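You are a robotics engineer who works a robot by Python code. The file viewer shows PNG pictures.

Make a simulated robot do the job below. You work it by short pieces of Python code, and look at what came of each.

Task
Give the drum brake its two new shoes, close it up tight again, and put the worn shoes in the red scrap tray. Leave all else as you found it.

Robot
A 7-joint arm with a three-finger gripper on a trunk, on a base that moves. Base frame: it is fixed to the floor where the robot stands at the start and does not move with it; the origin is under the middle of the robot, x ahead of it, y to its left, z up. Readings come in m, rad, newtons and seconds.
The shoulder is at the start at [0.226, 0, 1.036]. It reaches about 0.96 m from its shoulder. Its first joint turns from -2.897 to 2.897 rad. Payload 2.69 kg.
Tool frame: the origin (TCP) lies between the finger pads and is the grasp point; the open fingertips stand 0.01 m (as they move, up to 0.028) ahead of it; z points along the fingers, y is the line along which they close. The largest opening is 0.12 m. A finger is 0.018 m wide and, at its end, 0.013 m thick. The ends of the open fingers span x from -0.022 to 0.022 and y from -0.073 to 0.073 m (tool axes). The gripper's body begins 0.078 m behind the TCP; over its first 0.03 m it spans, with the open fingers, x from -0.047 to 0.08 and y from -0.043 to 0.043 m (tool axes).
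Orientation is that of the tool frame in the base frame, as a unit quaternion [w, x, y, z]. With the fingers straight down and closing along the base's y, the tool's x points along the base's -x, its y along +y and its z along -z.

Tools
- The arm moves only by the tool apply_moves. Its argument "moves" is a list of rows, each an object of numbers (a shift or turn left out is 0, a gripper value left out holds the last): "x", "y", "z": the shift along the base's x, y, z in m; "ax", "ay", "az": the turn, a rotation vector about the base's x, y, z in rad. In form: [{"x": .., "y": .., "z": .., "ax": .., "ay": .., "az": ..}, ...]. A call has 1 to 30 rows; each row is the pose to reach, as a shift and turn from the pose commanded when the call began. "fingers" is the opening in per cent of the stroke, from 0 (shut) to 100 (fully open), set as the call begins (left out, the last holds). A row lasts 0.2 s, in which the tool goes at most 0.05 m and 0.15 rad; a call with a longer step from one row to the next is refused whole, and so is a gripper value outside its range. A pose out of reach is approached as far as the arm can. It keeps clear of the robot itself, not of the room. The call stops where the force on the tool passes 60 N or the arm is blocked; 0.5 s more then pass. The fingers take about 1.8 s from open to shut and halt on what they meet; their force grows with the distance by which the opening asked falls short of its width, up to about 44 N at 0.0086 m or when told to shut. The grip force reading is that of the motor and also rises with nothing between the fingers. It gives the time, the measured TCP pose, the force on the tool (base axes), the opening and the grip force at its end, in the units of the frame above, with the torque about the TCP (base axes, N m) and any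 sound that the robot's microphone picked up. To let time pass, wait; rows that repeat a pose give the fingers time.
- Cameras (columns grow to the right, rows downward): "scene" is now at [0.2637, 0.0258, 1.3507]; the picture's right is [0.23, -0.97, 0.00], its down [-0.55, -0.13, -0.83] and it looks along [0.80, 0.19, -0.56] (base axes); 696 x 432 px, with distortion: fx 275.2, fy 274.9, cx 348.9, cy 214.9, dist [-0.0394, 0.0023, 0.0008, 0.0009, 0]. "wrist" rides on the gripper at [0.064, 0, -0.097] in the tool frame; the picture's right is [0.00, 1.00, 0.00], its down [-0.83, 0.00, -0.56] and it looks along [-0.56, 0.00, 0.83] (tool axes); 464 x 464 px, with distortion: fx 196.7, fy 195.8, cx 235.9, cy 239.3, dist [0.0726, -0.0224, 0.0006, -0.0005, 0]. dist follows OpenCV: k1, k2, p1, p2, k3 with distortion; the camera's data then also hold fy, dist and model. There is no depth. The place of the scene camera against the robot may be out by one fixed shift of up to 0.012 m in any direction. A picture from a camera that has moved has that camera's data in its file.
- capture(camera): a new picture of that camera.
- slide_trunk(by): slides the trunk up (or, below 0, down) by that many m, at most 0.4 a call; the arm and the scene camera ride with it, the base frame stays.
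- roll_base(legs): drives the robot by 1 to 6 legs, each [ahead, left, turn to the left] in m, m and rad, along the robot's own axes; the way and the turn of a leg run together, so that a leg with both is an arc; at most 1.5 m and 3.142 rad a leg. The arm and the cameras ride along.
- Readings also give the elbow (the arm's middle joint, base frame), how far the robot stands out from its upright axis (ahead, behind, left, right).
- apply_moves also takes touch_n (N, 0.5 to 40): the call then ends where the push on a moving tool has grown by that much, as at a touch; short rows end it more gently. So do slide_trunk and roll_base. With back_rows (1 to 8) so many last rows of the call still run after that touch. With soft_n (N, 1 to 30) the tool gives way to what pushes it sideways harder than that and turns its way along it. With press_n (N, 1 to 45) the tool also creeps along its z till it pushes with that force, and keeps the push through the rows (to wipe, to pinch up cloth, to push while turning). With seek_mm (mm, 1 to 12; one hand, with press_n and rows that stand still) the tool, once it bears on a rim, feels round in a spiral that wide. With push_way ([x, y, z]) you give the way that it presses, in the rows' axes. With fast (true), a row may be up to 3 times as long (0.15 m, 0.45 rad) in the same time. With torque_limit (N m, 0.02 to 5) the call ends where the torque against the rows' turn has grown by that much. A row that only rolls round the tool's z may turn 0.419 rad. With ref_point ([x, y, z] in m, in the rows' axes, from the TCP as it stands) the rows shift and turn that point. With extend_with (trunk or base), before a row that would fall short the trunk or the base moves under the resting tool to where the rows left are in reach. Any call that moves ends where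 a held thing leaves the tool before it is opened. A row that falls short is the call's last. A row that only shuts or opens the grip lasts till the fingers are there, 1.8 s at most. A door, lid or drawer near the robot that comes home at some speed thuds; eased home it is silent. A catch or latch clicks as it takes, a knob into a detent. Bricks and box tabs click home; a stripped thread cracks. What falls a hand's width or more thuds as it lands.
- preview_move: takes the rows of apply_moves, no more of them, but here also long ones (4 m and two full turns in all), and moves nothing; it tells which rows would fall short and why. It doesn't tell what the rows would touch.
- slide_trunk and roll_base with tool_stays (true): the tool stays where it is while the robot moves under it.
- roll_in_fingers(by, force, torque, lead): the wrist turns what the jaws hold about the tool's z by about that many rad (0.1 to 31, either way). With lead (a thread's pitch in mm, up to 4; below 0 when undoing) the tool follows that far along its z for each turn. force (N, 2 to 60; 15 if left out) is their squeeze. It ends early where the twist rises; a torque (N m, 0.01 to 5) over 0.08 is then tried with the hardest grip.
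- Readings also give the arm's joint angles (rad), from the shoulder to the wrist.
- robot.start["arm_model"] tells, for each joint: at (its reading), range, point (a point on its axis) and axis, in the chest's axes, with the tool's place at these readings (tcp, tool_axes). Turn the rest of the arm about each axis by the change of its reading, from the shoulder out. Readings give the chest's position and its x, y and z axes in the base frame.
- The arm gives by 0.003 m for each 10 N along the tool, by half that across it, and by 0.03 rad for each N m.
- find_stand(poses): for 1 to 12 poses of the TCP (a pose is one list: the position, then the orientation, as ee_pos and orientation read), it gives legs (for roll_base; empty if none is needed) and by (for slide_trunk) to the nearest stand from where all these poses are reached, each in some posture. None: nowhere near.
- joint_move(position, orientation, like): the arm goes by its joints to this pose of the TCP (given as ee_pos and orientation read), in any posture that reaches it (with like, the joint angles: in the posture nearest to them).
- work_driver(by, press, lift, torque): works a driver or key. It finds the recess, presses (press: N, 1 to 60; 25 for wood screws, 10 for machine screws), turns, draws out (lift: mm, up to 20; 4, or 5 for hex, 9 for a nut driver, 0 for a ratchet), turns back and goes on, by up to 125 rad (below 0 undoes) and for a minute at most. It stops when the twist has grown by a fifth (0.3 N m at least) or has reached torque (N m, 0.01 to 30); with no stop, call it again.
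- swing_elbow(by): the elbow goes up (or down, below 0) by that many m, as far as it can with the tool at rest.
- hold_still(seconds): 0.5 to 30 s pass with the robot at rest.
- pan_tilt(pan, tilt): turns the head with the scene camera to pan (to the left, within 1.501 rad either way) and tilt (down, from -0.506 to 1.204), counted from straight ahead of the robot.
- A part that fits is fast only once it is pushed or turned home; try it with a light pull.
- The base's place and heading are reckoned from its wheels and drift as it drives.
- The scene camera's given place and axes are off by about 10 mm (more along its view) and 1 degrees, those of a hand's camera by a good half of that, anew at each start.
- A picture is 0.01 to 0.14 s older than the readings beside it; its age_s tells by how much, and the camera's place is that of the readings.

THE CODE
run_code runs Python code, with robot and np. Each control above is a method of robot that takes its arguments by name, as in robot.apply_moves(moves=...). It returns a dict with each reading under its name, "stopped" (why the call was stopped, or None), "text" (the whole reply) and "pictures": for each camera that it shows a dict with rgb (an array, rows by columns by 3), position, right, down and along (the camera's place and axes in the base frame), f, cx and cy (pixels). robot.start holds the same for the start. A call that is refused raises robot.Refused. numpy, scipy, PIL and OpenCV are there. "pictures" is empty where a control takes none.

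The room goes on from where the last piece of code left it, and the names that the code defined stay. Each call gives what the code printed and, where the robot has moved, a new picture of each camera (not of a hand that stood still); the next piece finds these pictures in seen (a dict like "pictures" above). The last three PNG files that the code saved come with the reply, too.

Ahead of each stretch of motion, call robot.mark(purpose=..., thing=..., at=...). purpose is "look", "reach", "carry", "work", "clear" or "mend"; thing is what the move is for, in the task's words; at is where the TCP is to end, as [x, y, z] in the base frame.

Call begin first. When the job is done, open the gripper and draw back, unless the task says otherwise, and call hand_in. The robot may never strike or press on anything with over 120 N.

Request:
begin()

```text
The code runs in /workdir/runs/start0.
time: 0.0
ee_pos: [0.3891, 0.2709, 1.1001]
orientation: [0.0, -0.001, 1.0, 0.0]
contact_force: [-0.3, 0.3, 0.3]
moment: [0.03, -0.01, -0.03]
finger_gap: 0.1199
gripper_force: 0.0
joint angles: [0.145, 1.958, -0.899, 2.046, -0.88, 1.916, -0.979]
elbow: [0.552, -0.018, 1.1935]
trunk travel left (down, up): [-0.613, 0.0]
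robot x, y, heading: [-0.0019, -0.0012, 0.003]
stands out: [0.629, 0.306, 0.352, 0.306]
chest position: [0.1258, 0.0004, 1.0361]
chest axes: [[1.0, 0.0, 0.0], [0.0, 1.0, 0.0], [0.0, 0.0, 1.0]]
head pan, tilt: [0.234, 0.6]
at 0 s; pictures: scene, wrist
```

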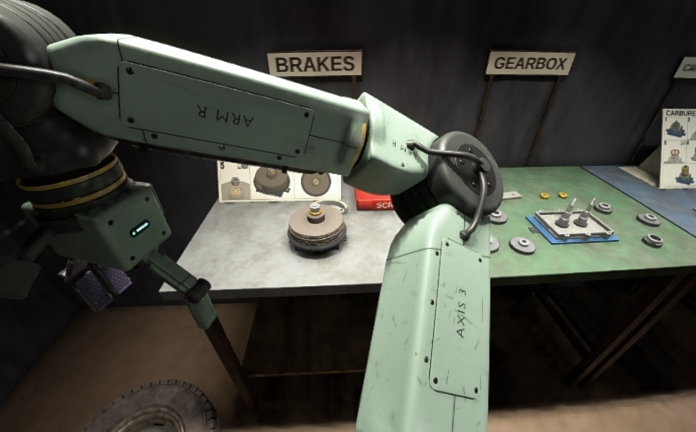

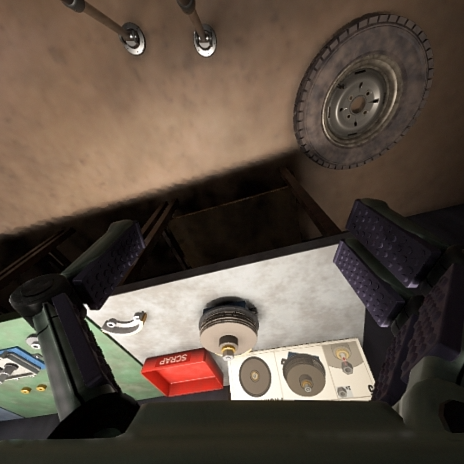

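```python
from PIL import Image
import cv2
print(robot.start.keys())
print(robot.start['arm_model'])
for k,p in robot.start['pictures'].items():
    print(k,{a:b for a,b in p.items() if a!='rgb'})
def crop(p,box,s,name,rot=False):
    im=Image.fromarray(p['rgb']).crop(box)
    im=im.resize((int(im.width*s),int(im.height*s)),Image.LANCZOS)
    if rot: im=im.rotate(180)
    im.save(name)
P=robot.start['pictures']
crop(P['scene'],(190,140,430,300),5,'a.png')
crop(P['wrist'],(80,260,400,420),4,'b.png',True)
```

```text
dict_keys(['stopped', 'text', 'time', 'ee_pos', 'orientation', 'contact_force', 'moment', 'finger_gap', 'gripper_force', 'joint angles', 'elbow', 'trunk travel left (down, up)', 'robot x, y, heading', 'stands out', 'chest position', 'chest axes', 'head pan, tilt', 'pictures', 'arm_model'])
{'at': [0.14556, 1.95878, -0.89954, 2.04518, -0.87965, 1.9169, -0.97948], 'range': [[-2.86234, 2.86234], [-1.15192, 2.16421], [-2.56563, 2.56563], [0.03491, 2.56563], [-2.86234, 2.86234], [-2.00713, 2.00713], [-3.00197, 3.00197]], 'point': [[0.1, 0.0, 0.1], [0.1, 0.0, 0.0], [0.1989, -0.0145, 0.0409], [0.4255, -0.0198, 0.1565], [0.3919, 0.079, 0.2168], [0.2635, 0.2702, 0.2998], [0.2635, 0.2702, 0.2298]], 'axis': [[0.0, 0.0, -1.0], [-0.145, -0.9894, 0.0], [0.9159, -0.1342, 0.3784], [-0.3833, -0.5724, 0.7248], [-0.5245, 0.7809, 0.3393], [-0.8302, -0.5575, 0.0], [0.0, 0.0001, -1.0]], 'slides': [False, False, False, False, False, False, False], 'tcp': [0.2635, 0.2702, 0.0644], 'tool_axes': [[-1.0, -0.0001, 0.0], [-0.0001, 1.0, 0.0001], [0.0, 0.0001, -1.0]]}
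scene {'position': array([0.2637, 0.0258, 1.3507]), 'right': array([ 0.2324, -0.9726,  0.    ]), 'down': array([-0.5494, -0.1313, -0.8252]), 'along': array([ 0.8026,  0.1918, -0.5649]), 'f': 275.2, 'cx': 348.9, 'cy': 214.9, 'fy': 274.9, 'dist': array([-0.0394,  0.0023,  0.0008,  0.0009,  0.    ]), 'model': 'radial', 'age_s': 0.036}
wrist {'position': array([0.325 , 0.2693, 1.1966]), 'right': array([-4.6e-03,  1.0e+00, -7.0e-04]), 'down': array([0.831 , 0.0042, 0.5562]), 'along': array([ 0.5562,  0.002 , -0.8311]), 'f': 196.7, 'cx': 235.9, 'cy': 239.3, 'fy': 195.8, 'dist': array([ 0.0726, -0.0224,  0.0006, -0.0005,  0.    ]), 'model': 'radial', 'age_s': 0.039}
at 0 s; pictures: a.png, b.png
```

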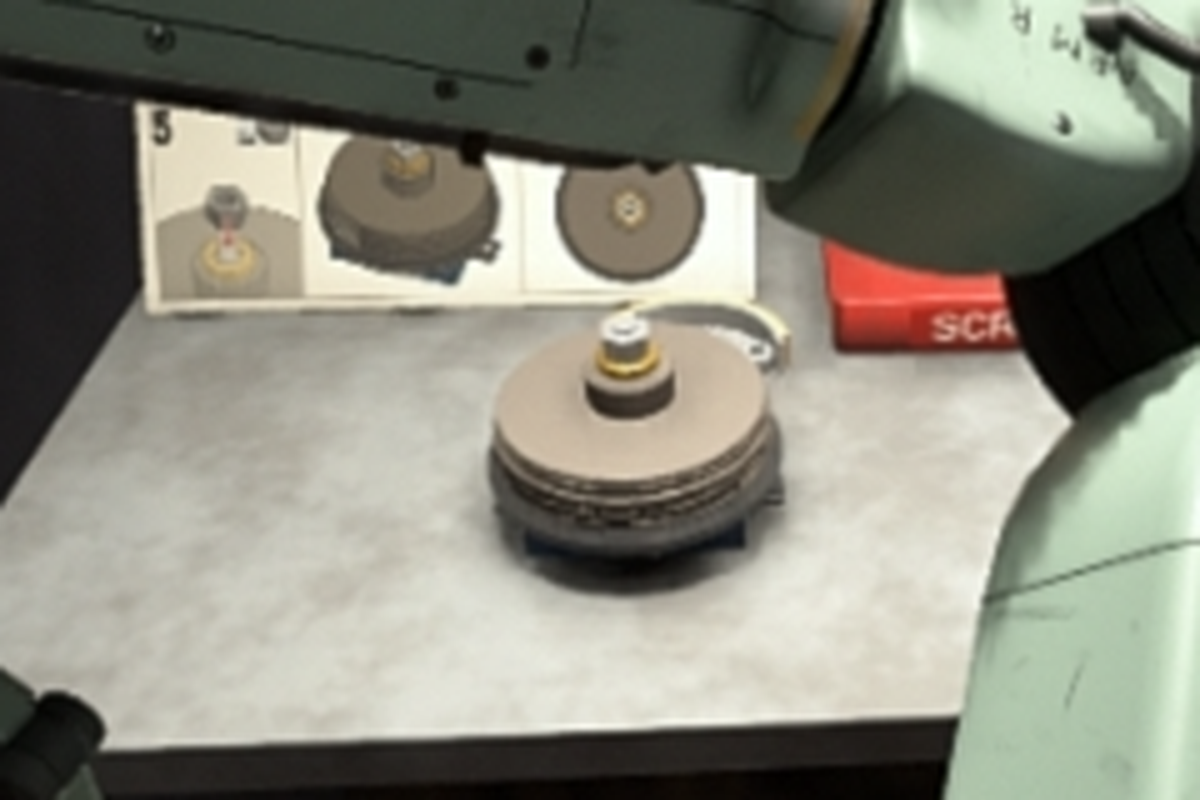

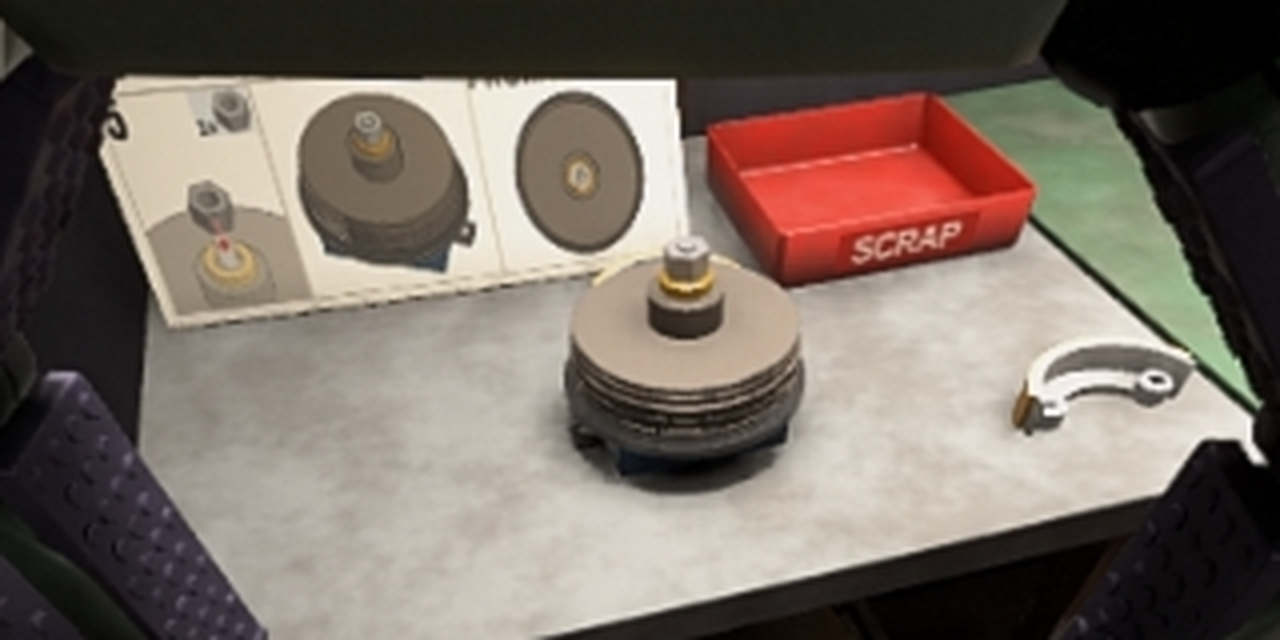

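```python
from scipy.spatial.transform import Rotation as Rot
np.set_printoptions(precision=4,suppress=True)
def Kd(p): return np.array([[p['f'],0,p['cx']],[0,p.get('fy',p['f']),p['cy']],[0,0,1.]]),np.array(p.get('dist',np.zeros(5)),float)
def Rc(p): return np.array([p['right'],p['down'],p['along']]).T
def ray(p,uv):
    K,d=Kd(p)
    n=cv2.undistortPointsIter(np.array([[uv]],float),K,d,None,None,(cv2.TERM_CRITERIA_COUNT|cv2.TERM_CRITERIA_EPS,100,1e-9))[0,0]
    v=Rc(p)@np.array([n[0],n[1],1]); return np.array(p['position']),v/np.linalg.norm(v)
def onz(p,uv,z):
    o,v=ray(p,uv); return o+v*(z-o[2])/v[2]
def proj(p,X):
    K,d=Kd(p); X=np.atleast_2d(np.array(X,float))
    c=(X-p['position'])@Rc(p)
    return cv2.projectPoints(c,np.zeros(3),np.zeros(3),K,d)[0].reshape(-1,2)
def tri(*obs):
    A=np.zeros((3,3));b=np.zeros(3);rs=[]
    for p,uv in obs:
        o,v=ray(p,uv);M=np.eye(3)-np.outer(v,v);A+=M;b+=M@o;rs.append((o,M))
    X=np.linalg.solve(A,b)
    return X,[round(float(np.linalg.norm(M@(X-o))),4) for o,M in rs]
S0,W0=P['scene'],P['wrist']
s=lambda x,y:(190+x/5-.5,140+y/5-.5)
w=lambda x,y:(400-x/4-.5,420-y/4-.5)
print('nut',tri((S0,s(624,327)),(W0,w(686,246))))
print('poster bl',tri((S0,s(148,313)),(W0,w(168,328))))
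print('tray bl',tri((S0,s(838,350)),(W0,w(785,285))))
print('tray tl',tri((S0,s(833,298)),(W0,w(779,232))))
for z in (0.75,0.78,0.8):
    print(z,'edge',onz(S0,s(200,750),z),onz(S0,s(900,718),z),onz(W0,w(560,632),z),onz(W0,w(1160,495),z),'shoe',onz(W0,w(1100,385),z))
```

```text
nut (array([0.8362, 0.2548, 0.9581]), [0.006, 0.006])
poster bl (array([0.9771, 0.6817, 0.8204]), [0.0073, 0.0073])
tray bl (array([0.9843, 0.1693, 0.8598]), [0.0078, 0.0078])
tray tl (array([1.0014, 0.1767, 0.8894]), [0.0064, 0.0064])
0.75 edge [0.6814 0.4682 0.75  ] [0.7969 0.0931 0.75  ] [0.7027 0.3404 0.75  ] [ 0.8485 -0.1412  0.75  ] shoe [ 0.9987 -0.1372  0.75  ]
0.78 edge [0.6605 0.4461 0.78  ] [0.7703 0.0897 0.78  ] [0.6773 0.3356 0.78  ] [ 0.8134 -0.1136  0.78  ] shoe [ 0.9534 -0.1099  0.78  ]
0.8 edge [0.6466 0.4314 0.8   ] [0.7525 0.0875 0.8   ] [0.6604 0.3324 0.8   ] [ 0.7899 -0.0952  0.8   ] shoe [ 0.9233 -0.0917  0.8   ]
at 0 s; pictures: none, as the robot has not moved
```

```python
print('wheel',onz(W0,(360,100),0.15),onz(W0,(296,130),0.1))
print('legs',onz(S0,(262,425),0),onz(W0,(283,168),0),onz(W0,(172,203),0))
AM=robot.start['arm_model']
def fk(q):
    pts=np.array(AM['point']);ax=np.array(AM['axis']);T=np.eye(4);out=[]
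    for i in range(7):
        out.append(T[:3,:3]@pts[i]+T[:3,3])
        R=Rot.from_rotvec(ax[i]/np.linalg.norm(ax[i])*(q[i]-AM['at'][i])).as_matrix()
        M=np.eye(4);M[:3,:3]=R;M[:3,3]=pts[i]-R@pts[i];T=T@M
    return T[:3,:3]@np.array(AM['tcp'])+T[:3,3],T[:3,:3]@np.array(AM['tool_axes']).T,np.array(out)
def Rdown(yaw): return Rot.from_euler('z',yaw)*Rot.from_quat([0,1,0,0])
def wxyz(R): q=R.as_quat(); return [float(q[3]),float(q[0]),float(q[1]),float(q[2])]
def toR(q): return Rot.from_quat([q[1],q[2],q[3],q[0]])
n_=np.array([np.cos(.299),np.sin(.299),0]);l_=np.array([-np.sin(.299),np.cos(.299),0])
B=lambda n,l,z:n*n_+l*l_+np.array([0,0,z])
poses=[list(B(*a))+wxyz(Rdown(.299)) for a in [(0.874,0,0.9),(0.874,0,1.05),(1.07,-0.23,0.97),(0.785,-0.28,0.86),(1.02,-0.04,0.86),(0.85,0.2,0.88)]]
print(robot.find_stand(poses=poses))
for z in (0.84,0.86):
  for nm,uv in dict(tray_br=w(1018,243),tray_bl=w(785,285),shoe=w(1100,385),edge=w(560,632),left=w(140,460),post=w(168,328),seam=w(1250,408)).items():
    X=onz(W0,uv,z);print(z,nm,X@n_,X@l_)
```

```text
wheel [0.3133 0.7914 0.15  ] [0.4231 0.5576 0.1   ]
legs [0.5935 0.477  0.    ] [0.622  0.5445 0.    ] [ 0.8444 -0.1417  0.    ]
{'stopped': None, 'text': 'legs: [[0.3, 0.075, 0.0]]\nby: 0.0', 'legs': [[0.3, 0.075, 0.0]], 'by': 0.0, 'pictures': {}}
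0.84 tray_br 1.0079015350607219 -0.3569550963720141
0.84 tray_bl 1.0095974496876585 -0.14100077173830003
0.84 shoe 0.8083563332159136 -0.30701777430104965
0.84 edge 0.694796285874822 0.12700929294332367
0.84 left 0.9220089848010273 0.36264869775775704
0.84 post 1.0816533706688942 0.34766768852483
0.84 seam 0.7516506026926022 -0.38754042448342935
0.86 tray_br 0.9732411308264287 -0.32787079278254716
0.86 tray_bl 0.9748419296582485 -0.12402832034365728
0.86 shoe 0.7848874714294505 -0.2807342178832577
0.86 edge 0.677696467685728 0.128950332970517
0.86 left 0.892165885685057 0.35137384295520085
0.86 post 1.0428565763275808 0.33723304736405324
0.86 seam 0.7313620959551189 -0.35674073513336707
at 0 s; pictures: scene, wrist
```

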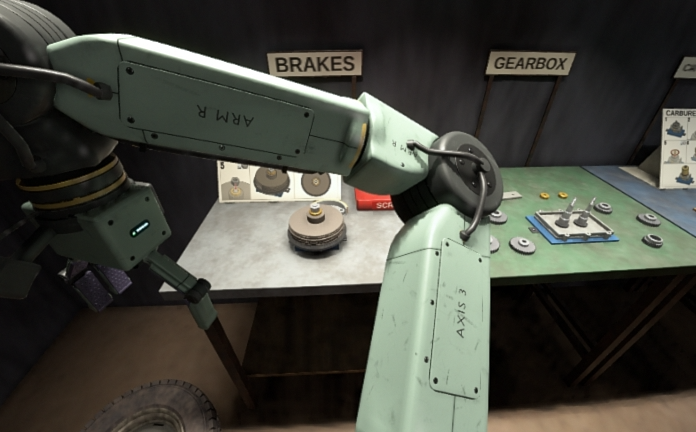

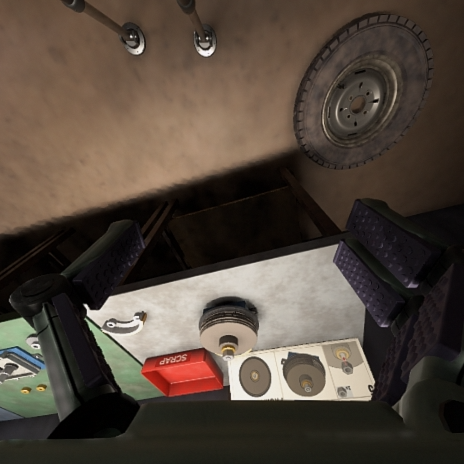

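```python
def show(r):
    global last
    last=r
    print({k:(np.round(r[k],4).tolist() if k!='stopped' else r[k]) for k in ['stopped','ee_pos','orientation','contact_force','moment','finger_gap','gripper_force','joint angles','elbow','trunk travel left (down, up)'] if k in r})
    ex=[l for l in r['text'].split('\n') if l.split(':')[0] not in ['time','ee_pos','orientation','contact_force','moment','finger_gap','gripper_force','joint angles','elbow','trunk travel left (down, up)','robot x, y, heading','stands out','chest position','chest axes','head pan, tilt']]
    if ex: print('  ',ex)
robot.mark(purpose='reach',thing='drum brake',at=[0.57,0.385,1.10])
r=robot.roll_base(legs=[[0.28,-0.03,0.296]])
show(r);print(r['robot x, y, heading'])
```

```text
{'stopped': None, 'ee_pos': [0.5715, 0.3843, 1.0998], 'orientation': [-0.001, -0.151, 0.989, 0.0], 'contact_force': [0.1, 0.8, -0.7], 'moment': [0.01, 0.04, -0.03], 'finger_gap': 0.1199, 'gripper_force': 0.1, 'joint angles': [0.145, 1.958, -0.899, 2.046, -0.88, 1.916, -0.979], 'elbow': [0.812, 0.1569, 1.1934], 'trunk travel left (down, up)': [-0.613, 0.0]}
[0.2753, 0.0138, 0.3]
at 2 s; pictures: scene, wrist
```

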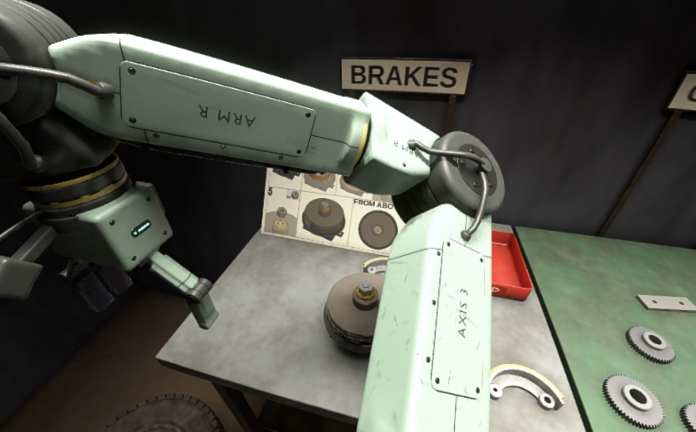

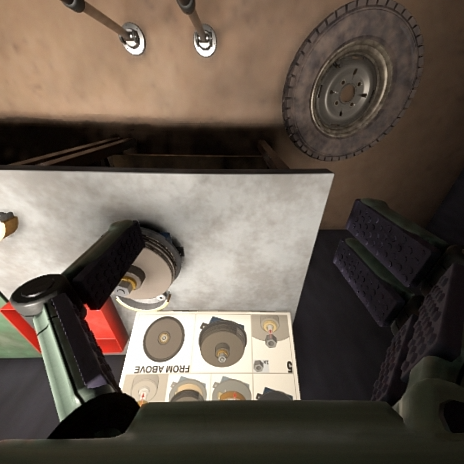

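```python
S1,W1=seen['scene'],seen['wrist']
crop(S1,(250,160,410,370),5,'a.png')
crop(W1,(100,210,320,410),5,'b.png',True)
crop(S1,(470,340,590,432),8,'c.png')
print(S1['position'],W1['position'])
```

```text
[0.5256 0.1137 1.3505] [0.5112 0.3631 1.1969]
at 2 s; pictures: a.png, b.png, c.png
```

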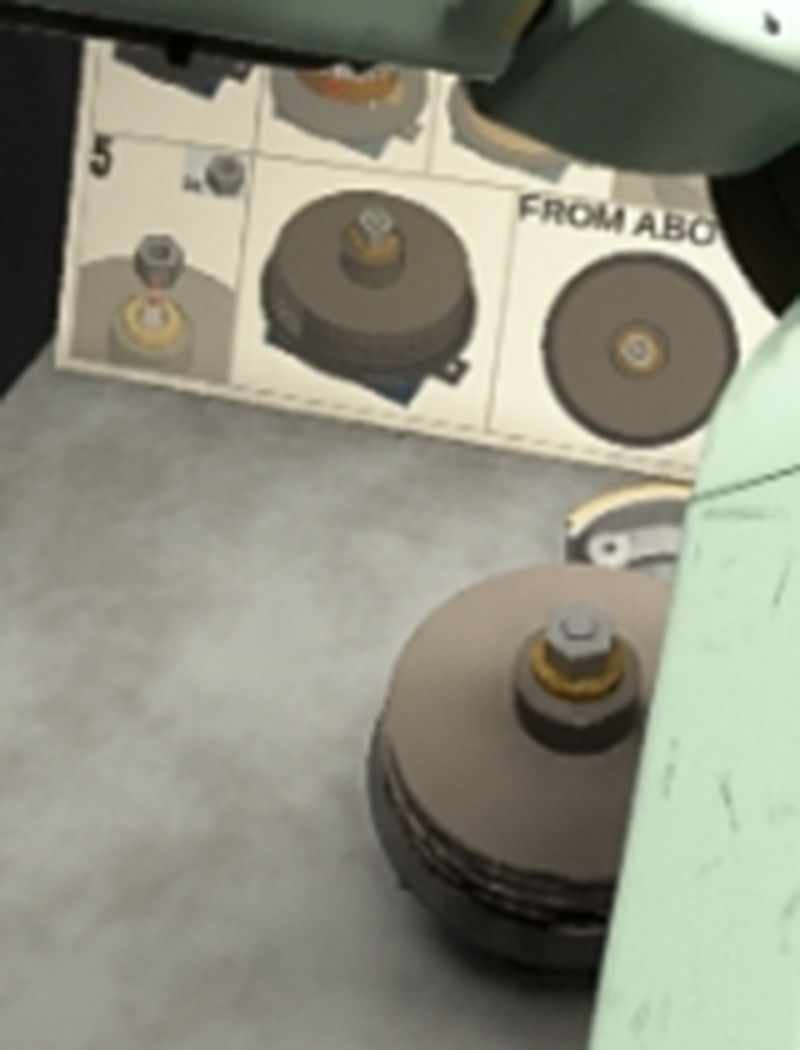

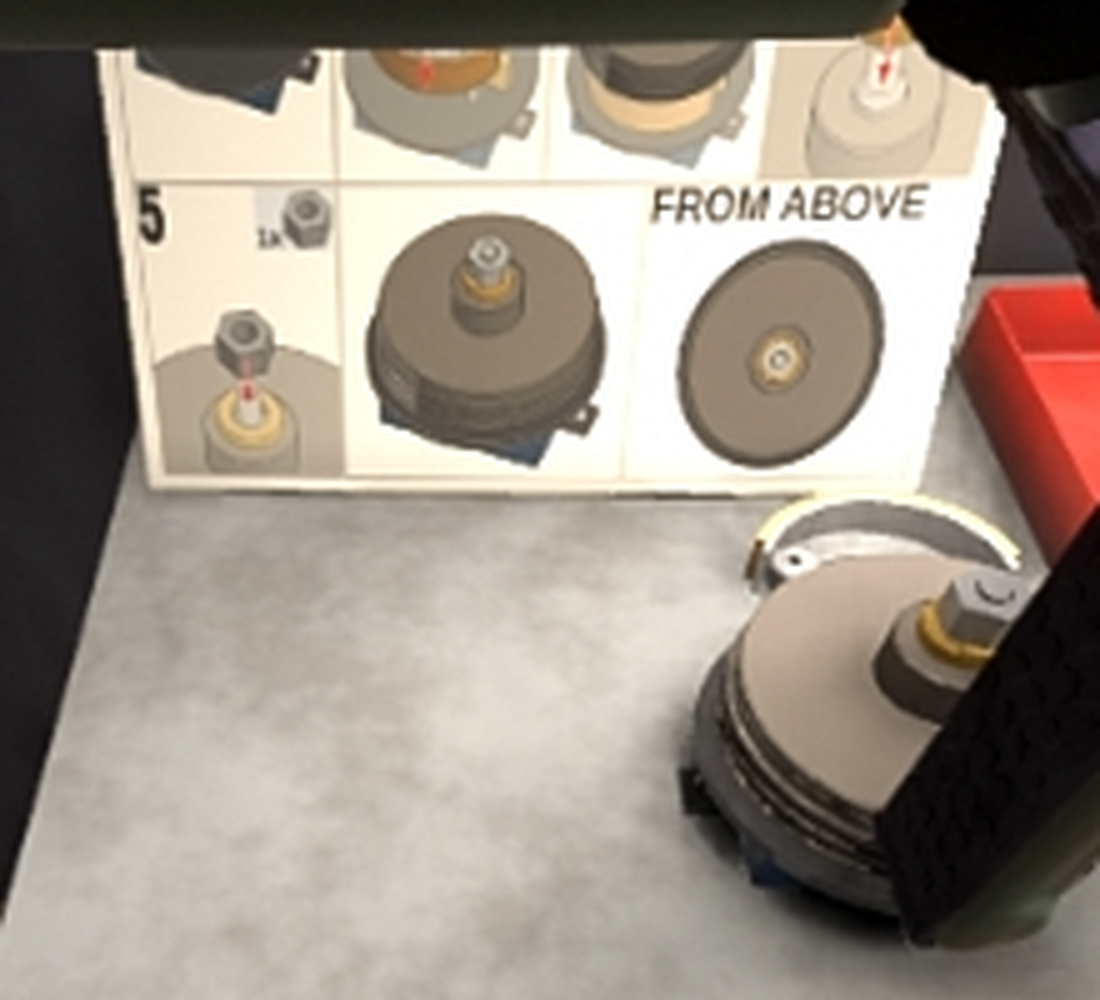

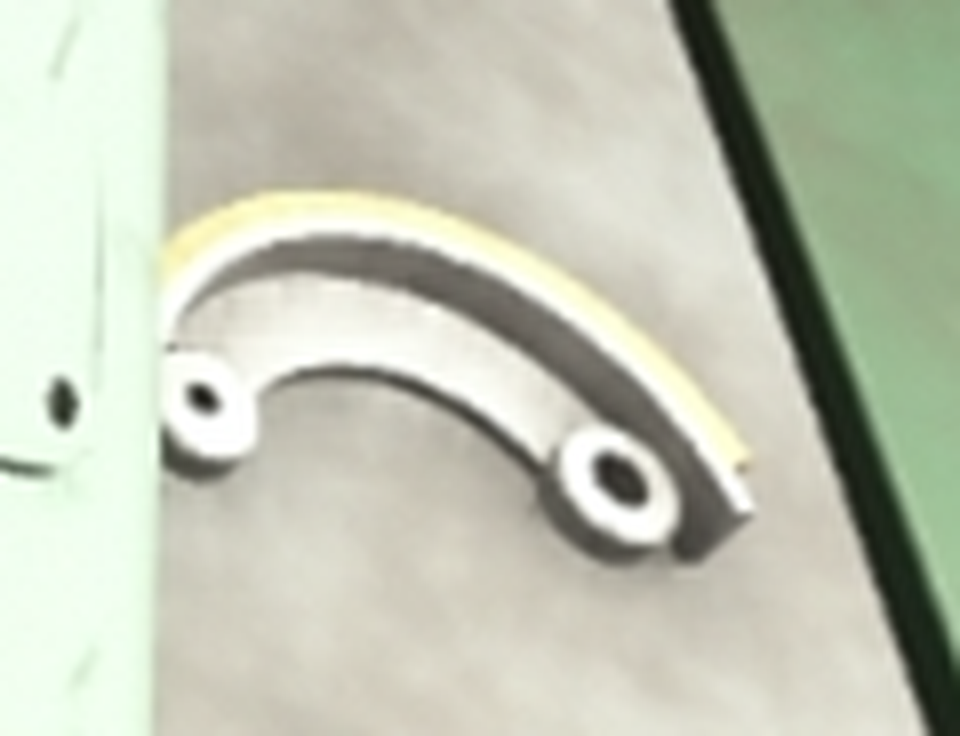

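```python
s1=lambda x,y:(250+x/5-.5,160+y/5-.5)
w1=lambda x,y:(320-x/5-.5,410-y/5-.5)
print('nut',tri((S0,s(624,327)),(W0,w(686,246)),(S1,s1(579,623)),(W1,w1(993,588))))
print('nut w',tri((W0,w(686,246)),(W1,w1(993,588))),'s',tri((S0,s(624,327)),(S1,s1(579,623))),'1',tri((S1,s1(579,623)),(W1,w1(993,588))))
print('poster bl',tri((S0,s(148,313)),(W0,w(168,328)),(S1,s1(56,368)),(W1,w1(150,490))))
print('corner',tri((S1,(157,358.5)),(W1,(333.5,173))))
cmd={'p':np.array(last['ee_pos']),'R':Rdown(0.300)}
def rows_for(wps,step=0.04,astep=0.13,ease=True):
    """way points (pos,Rot or None) -> rows relative to commanded pose; corners are rounded"""
    ps=[cmd['p']];Rs=[cmd['R']]
    for p,R in wps:
        ps.append(np.array(p,float));Rs.append(Rs[-1] if R is None else R)
    Pd=[];Rd=[];sub=10
    for i in range(len(ps)-1):
        rv=(Rs[i+1]*Rs[i].inv()).as_rotvec()
        m=max(1,int(np.ceil(sub*max(np.linalg.norm(ps[i+1]-ps[i])/step,np.linalg.norm(rv)/astep))))
        for k in range(m):
            Pd.append(ps[i]+(ps[i+1]-ps[i])*k/m);Rd.append(Rot.from_rotvec(rv*k/m)*Rs[i])
    Pd.append(ps[-1]);Rd.append(Rs[-1]);Pd=np.array(Pd);N=len(Pd)-1
    Ps=np.array([Pd[i-min(4,i,N-i):i+min(4,i,N-i)+1].mean(0) for i in range(N+1)])
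    n=int(np.ceil(N/sub));idx=list(np.round(np.linspace(0,N,n+1)[1:]).astype(int))
    if ease and n>=2 and n<30: idx.insert(-1,int(round(idx[-2]+(N-idx[-2])*.7)))
    rows=[]
    for i in idx:
        d=Ps[i]-ps[0];rv=(Rd[i]*Rs[0].inv()).as_rotvec()
        rows.append(dict(zip(['x','y','z','ax','ay','az'],map(float,list(d)+list(rv)))))
    return rows,ps[-1],Rs[-1]
def go(wps,step=0.04,astep=0.13,quiet=False,**kw):
    rows,p,R=rows_for(wps,step,astep)
    r=robot.apply_moves(moves=rows,**kw)
    if r['stopped'] is None and not any(k in kw for k in ('press_n','soft_n')): cmd['p'],cmd['R']=p,R
    else: cmd['p']=np.array(r['ee_pos']);cmd['R']=R if (R*toR(r['orientation']).inv()).magnitude()<0.01 else toR(r['orientation'])
    show(r);print('  err',np.array(r['ee_pos'])-p,(toR(r['orientation'])*R.inv()).as_rotvec())
    return r
rows,_,_=rows_for([([0.77,0.29,1.10],None)])
print(robot.preview_move(moves=rows)['text'])
```

```text
nut (array([0.8311, 0.2564, 0.9611]), [0.006, 0.0071, 0.0073, 0.0043])
nut w (array([0.8367, 0.2524, 0.9517]), [0.0001, 0.0001]) s (array([0.8313, 0.2578, 0.9678]), [0.0035, 0.0035]) 1 (array([0.8268, 0.2589, 0.9651]), [0.0052, 0.0052])
poster bl (array([0.9384, 0.6574, 0.8436]), [0.0108, 0.0077, 0.0082, 0.0087])
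corner (array([0.5584, 0.5514, 0.8496]), [0.006, 0.006])
every row is in reach
at 2 s; pictures: scene, wrist
```

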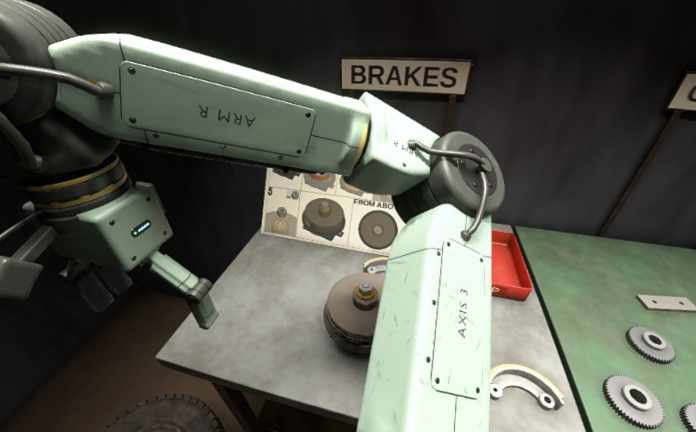

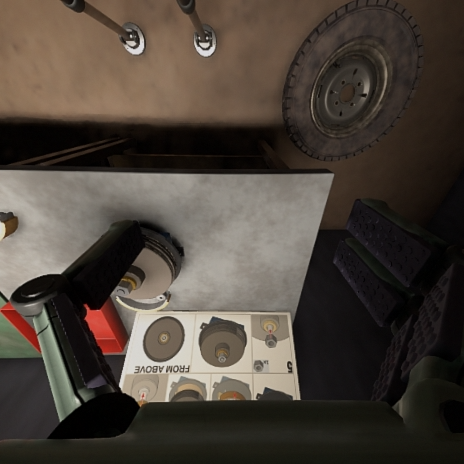

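```python
robot.mark(purpose='reach',thing='hub nut of the drum brake',at=[0.80,0.285,1.10])
r=go([([0.80,0.285,1.10],None)])
print(r['pictures'].keys())
W2=robot.capture(camera='wrist')['pictures']['wrist'];S2=robot.capture(camera='scene')['pictures']['scene']
crop(W2,(130,130,400,410),4,'b.png',True)
```

```text
{'stopped': None, 'ee_pos': [0.802, 0.287, 1.102], 'orientation': [-0.001, -0.151, 0.988, 0.0], 'contact_force': [-0.6, 0.0, 0.0], 'moment': [0.01, -0.02, 0.0], 'finger_gap': 0.1199, 'gripper_force': 0.0, 'joint angles': [0.777, 1.958, -0.991, 1.901, -0.977, 1.936, -1.789], 'elbow': [0.8024, -0.0444, 1.1878], 'trunk travel left (down, up)': [-0.613, 0.0]}
   ["joints allow a turn about the tool's z of: [4.887, -1.222]"]
  err [0.002 0.002 0.002] [-0.0003  0.002   0.0033]
dict_keys([])
at 4 s; pictures: scene, wrist, b.png
```

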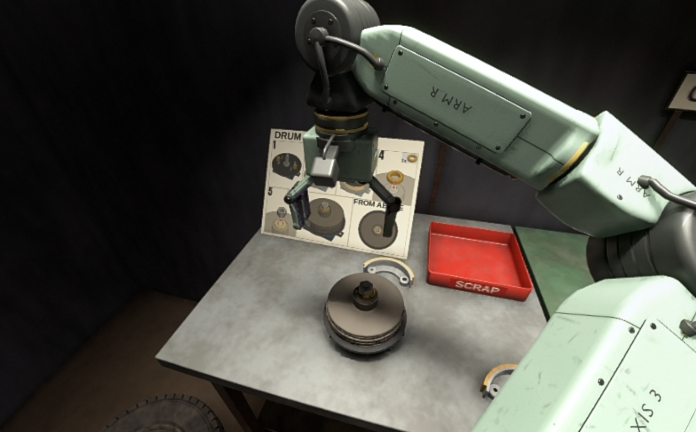

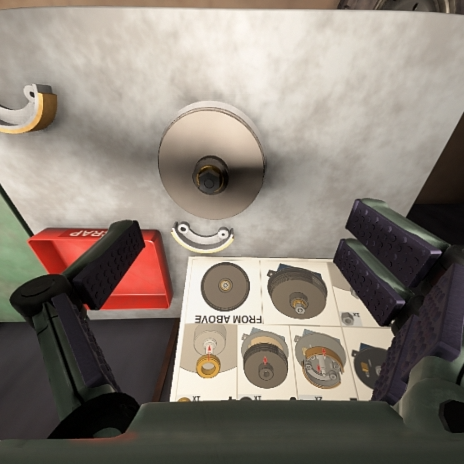

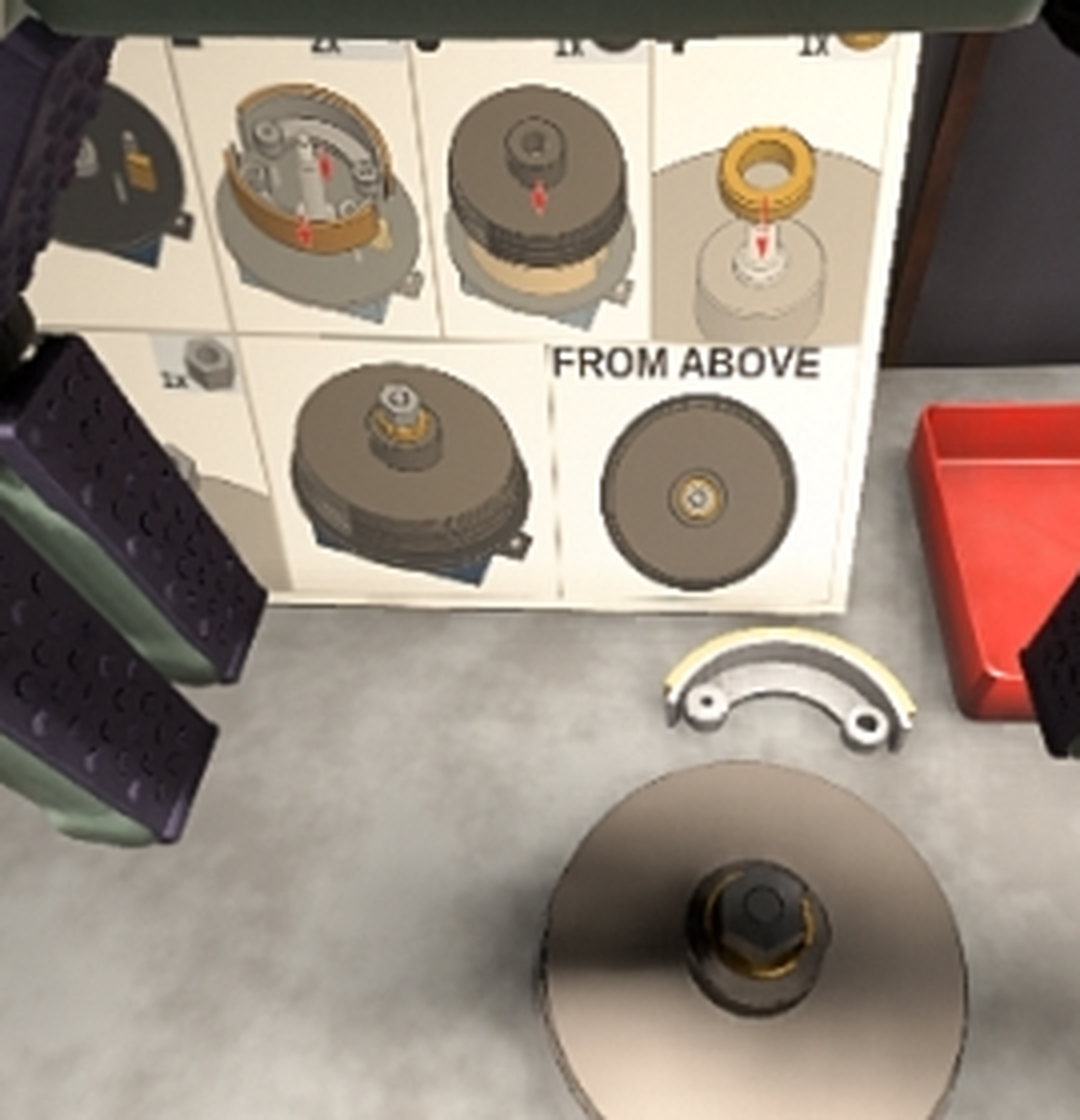

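```python
def cap(cam,n=4):
    ps=[robot.capture(camera=cam)['pictures'][cam] for _ in range(n)]
    p=dict(ps[-1]);p['rgbf']=np.mean([q['rgb'].astype(np.float32) for q in ps],0);p['rgb']=np.clip(p['rgbf']+.5,0,255).astype(np.uint8)
    p['ee']=np.array(last['ee_pos']);p['q']=last['orientation']
    return p
def zoom(p,box,s,name,gamma=1.0,pts=None,curves=None,grid=10):
    x0,y0,x1,y1=box
    a=p.get('rgbf',p['rgb'].astype(np.float32))[y0:y1,x0:x1]
    a=255*(np.clip(a,0,255)/255)**gamma
    a=np.ascontiguousarray(np.clip(cv2.resize(a,None,fx=s,fy=s,interpolation=cv2.INTER_CUBIC),0,255).astype(np.uint8))
    T=lambda u,v:(int(round((u-x0+.5)*s-.5)),int(round((v-y0+.5)*s-.5)))
    if grid:
        for u in range(-(-x0//grid)*grid,x1,grid):
            X=T(u,0)[0];cv2.line(a,(X,0),(X,8),(0,255,255),1);cv2.putText(a,str(u),(X-12,20),0,.4,(0,255,255),1)
        for v in range(-(-y0//grid)*grid,y1,grid):
            Y=T(0,v)[1];cv2.line(a,(0,Y),(8,Y),(0,255,255),1);cv2.putText(a,str(v),(10,Y+4),0,.4,(0,255,255),1)
    for c in (curves or []):
        for u,v in c: cv2.circle(a,T(u,v),1,(0,255,0),-1)
    for u,v in (pts if pts is not None else []): cv2.drawMarker(a,T(u,v),(255,0,255),cv2.MARKER_CROSS,9,1)
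    Image.fromarray(a).save(name)
W2=cap('wrist');S2=cap('scene')
zoom(W2,(180,145,240,205),16,'a.png',.55)
zoom(S2,(260,120,430,270),6,'b.png')
zoom(S2,(315,250,420,365),9,'c.png',.7)
```

```text
at 4 s; pictures: a.png, b.png, c.png
```

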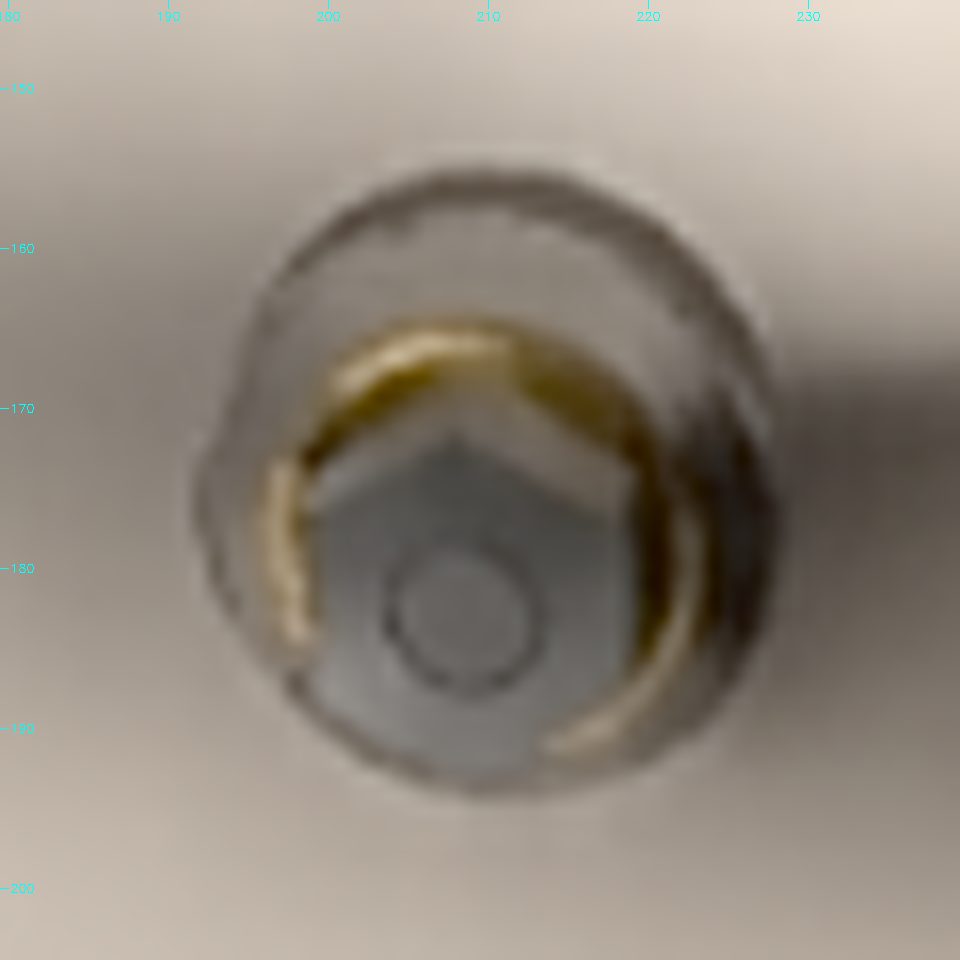

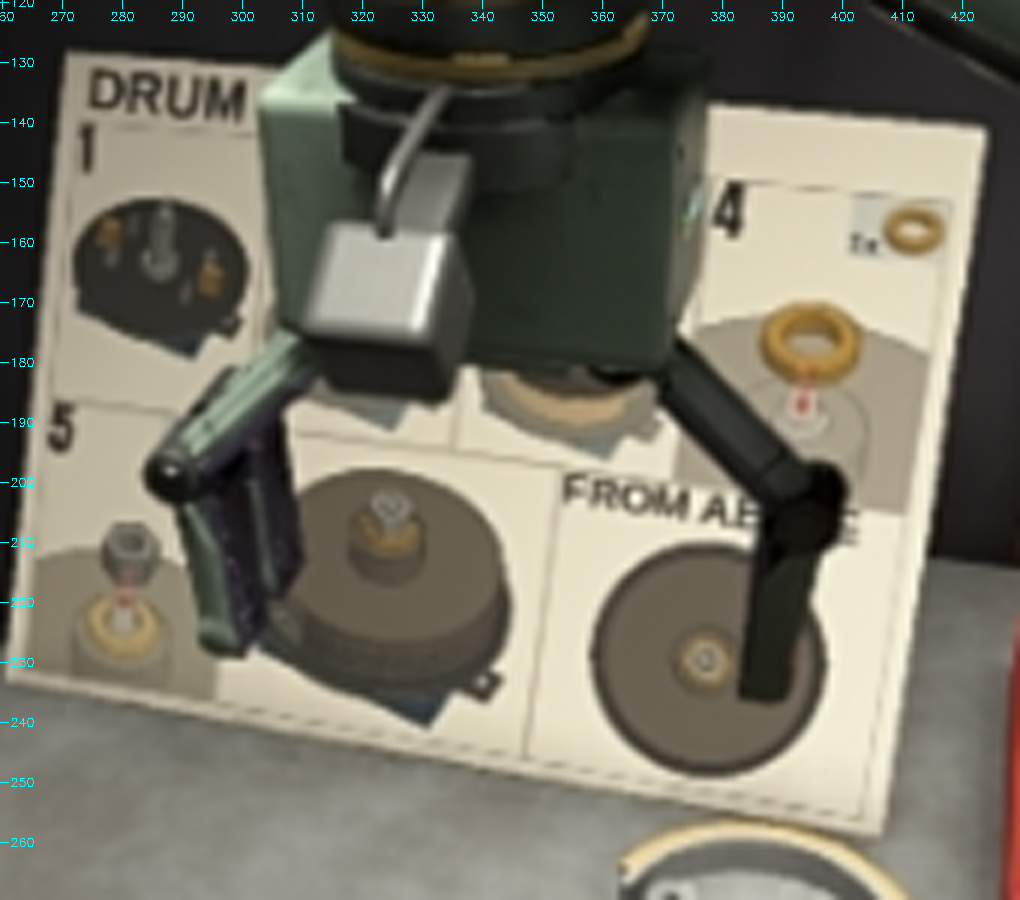

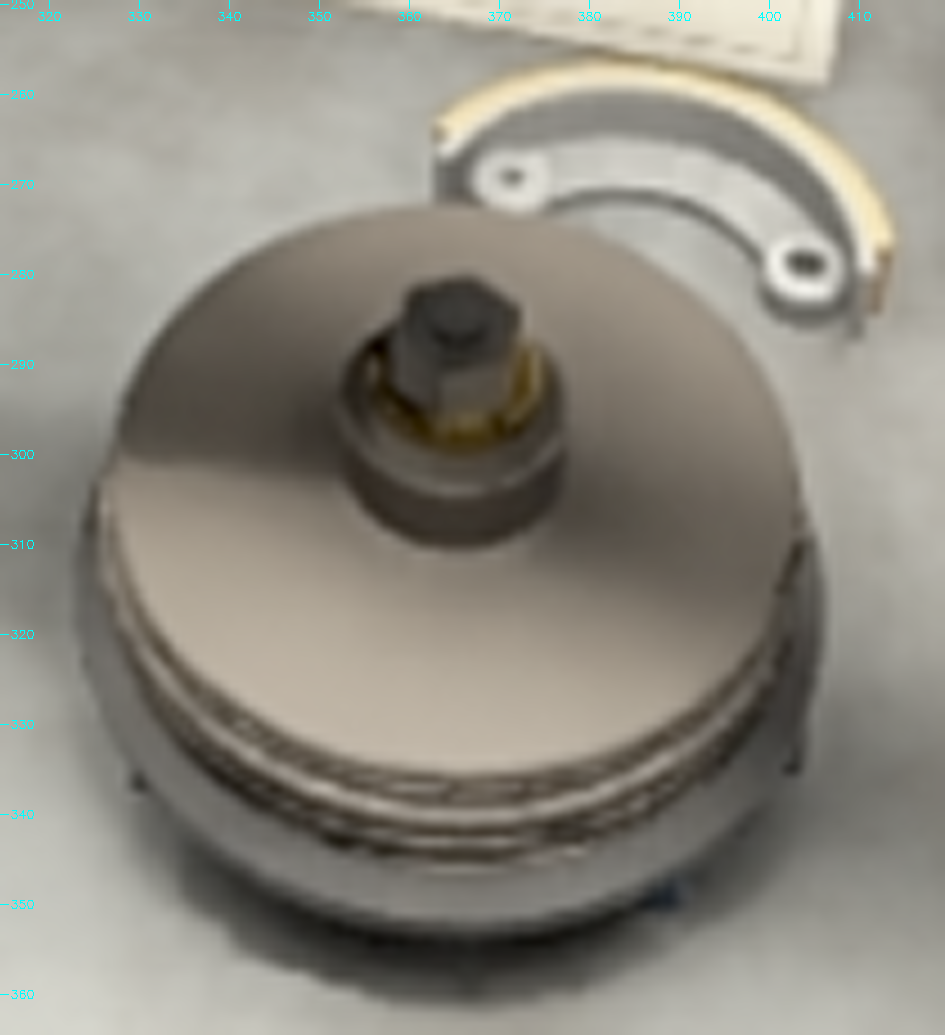

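```python
Z=lambda box,s:(lambda x,y:(box[0]+(x+.5)/s-.5,box[1]+(y+.5)/s-.5))
a=Z((180,145),16)
X,e=tri((W1,w1(993,588)),(W2,a(465,615)));print(X,e)
print(tri((W0,w(686,246)),(W1,w1(993,588)),(W2,a(465,615))))
for uv in [(455,440),(618,528),(630,708),(475,785),(305,690),(312,515)]:
    d=onz(W2,a(*uv),X[2])-X;print(np.hypot(*d[:2]),np.degrees(np.arctan2(d[1],d[0]))%60)
b=lambda x,y:(400-x/4-.5,410-y/4-.5)
print('poster br',tri((W1,w1(920,492)),(W2,b(846,611))))
print('small hole',tri((W1,w1(794,561)),(W2,b(707,702))))
print(W2['position'],W2['along'],W2['right'],W2['down'])
```

```text
[0.8221 0.2577 0.963 ] [0.0003, 0.0003]
(array([0.8243, 0.2556, 0.959 ]), [0.003, 0.0019, 0.0023])
0.012487932804682553 15.155320798264654
0.013524037640814092 15.245117376721879
0.014193113089127775 16.871229080044316
0.01340008806281093 17.43730702841637
0.013685682483983072 13.69392486667271
0.012522943371718644 13.349617896144977
poster br (array([1.0329, 0.2476, 0.856 ]), [0.0019, 0.0019])
small hole (array([0.949 , 0.3048, 0.8627]), [0.0006, 0.0006])
[0.7407 0.2657 1.1975] [ 0.5287  0.1707 -0.8315] [-0.3045  0.9525  0.0019] [0.7923 0.2522 0.5557]
at 4 s; pictures: none, as the robot has not moved
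```

```python
cmd['p']=np.array(last['ee_pos'])
robot.mark(purpose='reach',thing='hub nut of the drum brake',at=[0.822,0.2577,1.01])
r=go([([0.822,0.2577,1.01],Rdown(0.267))],step=0.025,fingers=33)
W3=cap('wrist');S3=cap('scene')
zoom(W3,(160,130,320,290),6,'a.png',.55)
zoom(S3,(315,220,420,335),9,'c.png',.6)
```

```text
{'stopped': None, 'ee_pos': [0.8219, 0.2548, 1.0085], 'orientation': [-0.001, -0.135, 0.991, -0.001], 'contact_force': [0.1, -0.4, 0.6], 'moment': [0.01, -0.01, -0.02], 'finger_gap': 0.0399, 'gripper_force': 0.1, 'joint angles': [0.92, 1.862, -1.14, 2.08, -1.094, 1.784, -1.833], 'elbow': [0.7961, -0.0937, 1.1536], 'trunk travel left (down, up)': [-0.613, 0.0]}
   ["joints allow a turn about the tool's z of: [4.887, -1.222]"]
  err [-0.0001 -0.0029 -0.0015] [-0.0022  0.0017  0.0038]
at 6 s; pictures: scene, wrist, a.png, c.png
```

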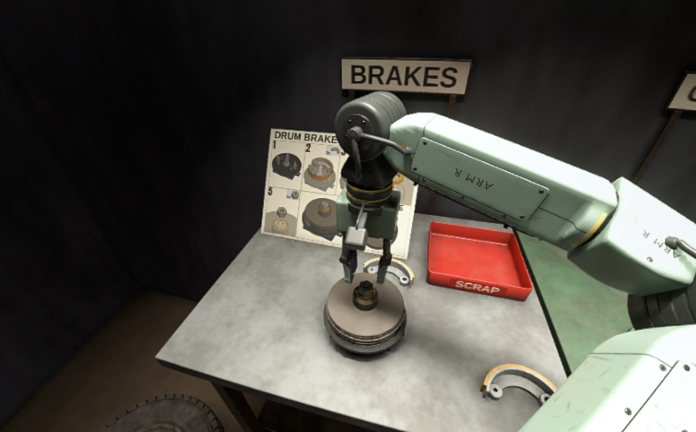

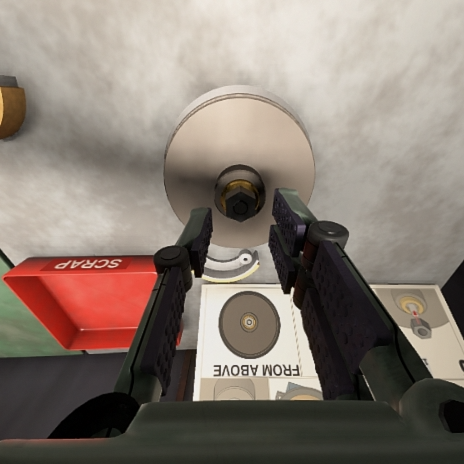

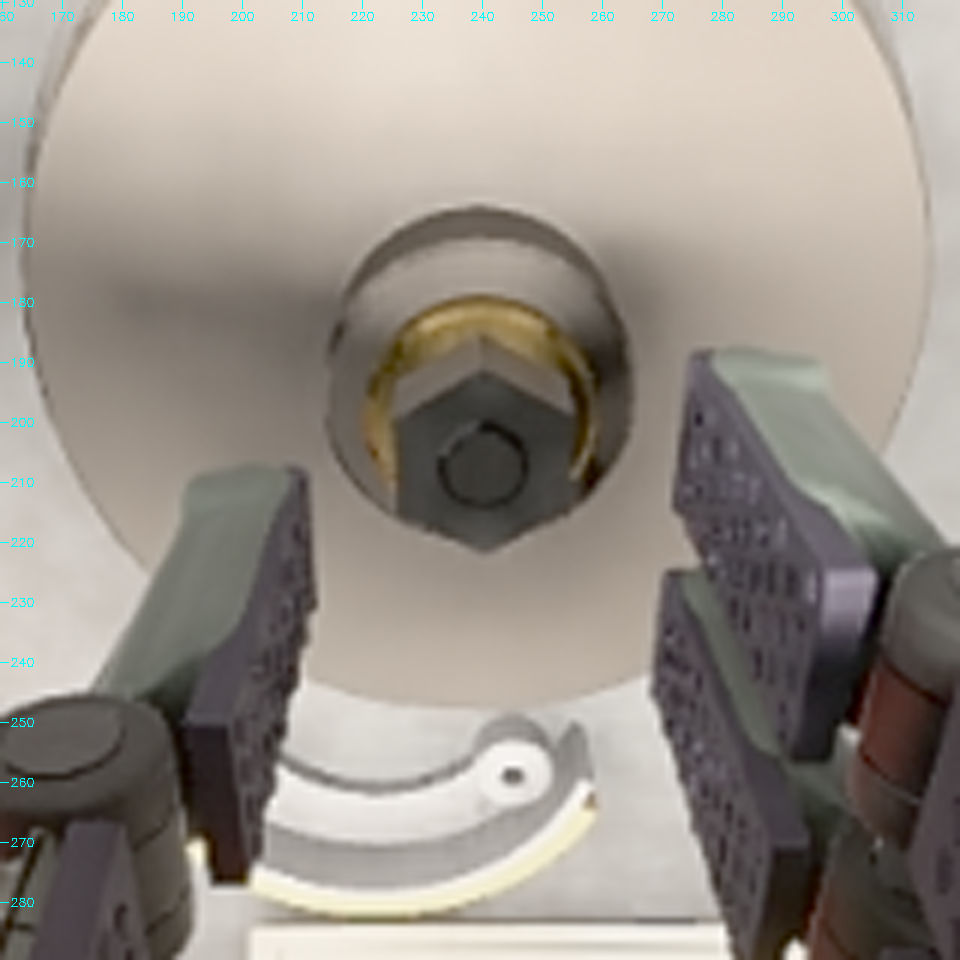

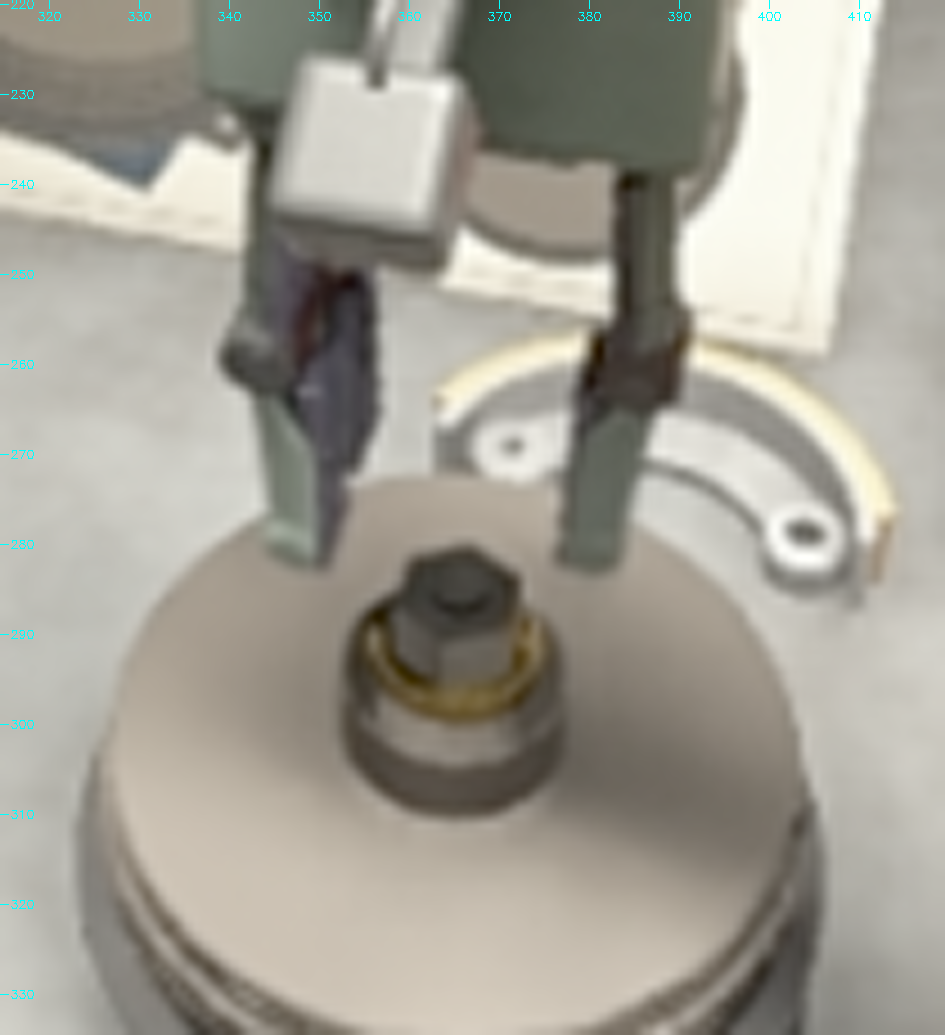

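```python
cmd['p']=np.array([0.820,0.2557,1.008])
for p in (W2,W3):
    Rt=toR(p['q']).as_matrix();print(Rt.T@(p['position']-p['ee']));print(Rt.T@Rc(p))
a3=Z((160,130),6)
print(tri((W1,w1(993,588)),(W2,a(465,615)),(W3,a3(483,466))),tri((W2,a(465,615)),(W3,a3(483,466))))
print('hole',tri((W2,b(707,702)),(W3,a3(512,775))),tri((W1,w1(794,561)),(W2,b(707,702)),(W3,a3(512,775))))
def toolray(p,uv):
    o,v=ray(p,uv);Rt=toR(p['q']).as_matrix();return Rt.T@(o-p['ee']),Rt.T@v
for uv,y in [((306,470),-.02),((317,605),-.02),((692,353),.02),((672,508),.02),((667,572),.02),((651,690),.02)]:
    o,v=toolray(W3,a3(*uv));print(o+v*(y-o[1])/v[1],o+v*(.026-o[2])/v[2])
zoom(W3,(185,180,305,300),9,'a.png',.5)
zoom(W2,(320,185,440,305),8,'b.png',.5)
zoom(W2,(70,205,160,315),8,'c.png',.5)
```

```text
[ 0.0651 -0.002  -0.0954]
[[ 0.0061 -0.8304 -0.5572]
 [ 1.      0.0042  0.0047]
 [-0.0016 -0.5573  0.8304]]
[ 0.0652 -0.0004 -0.0968]
[[ 0.0041 -0.8317 -0.5552]
 [ 1.      0.0035  0.0018]
 [ 0.0005 -0.5553  0.8318]]
(array([0.8213, 0.2577, 0.9633]), [0.0002, 0.0008, 0.0009]) (array([0.8235, 0.2581, 0.9575]), [0.0007, 0.0007])
hole (array([0.9558, 0.3071, 0.8514]), [0.0006, 0.0006]) (array([0.9481, 0.3047, 0.8627]), [0.0004, 0.0012, 0.0013])
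[-0.0001 -0.02    0.0454] [ 0.0089 -0.0173  0.026 ]
[-0.0212 -0.02    0.0462] [-0.009  -0.0172  0.026 ]
[0.0303 0.02   0.0036] [0.0225 0.0245 0.026 ]
[0.0151 0.02   0.0042] [0.0043 0.0244 0.026 ]
[0.0088 0.02   0.003 ] [-0.0042  0.0247  0.026 ]
[-0.0059  0.02    0.004 ] [-0.0215  0.0245  0.026 ]
at 6 s; pictures: a.png, b.png, c.png
```

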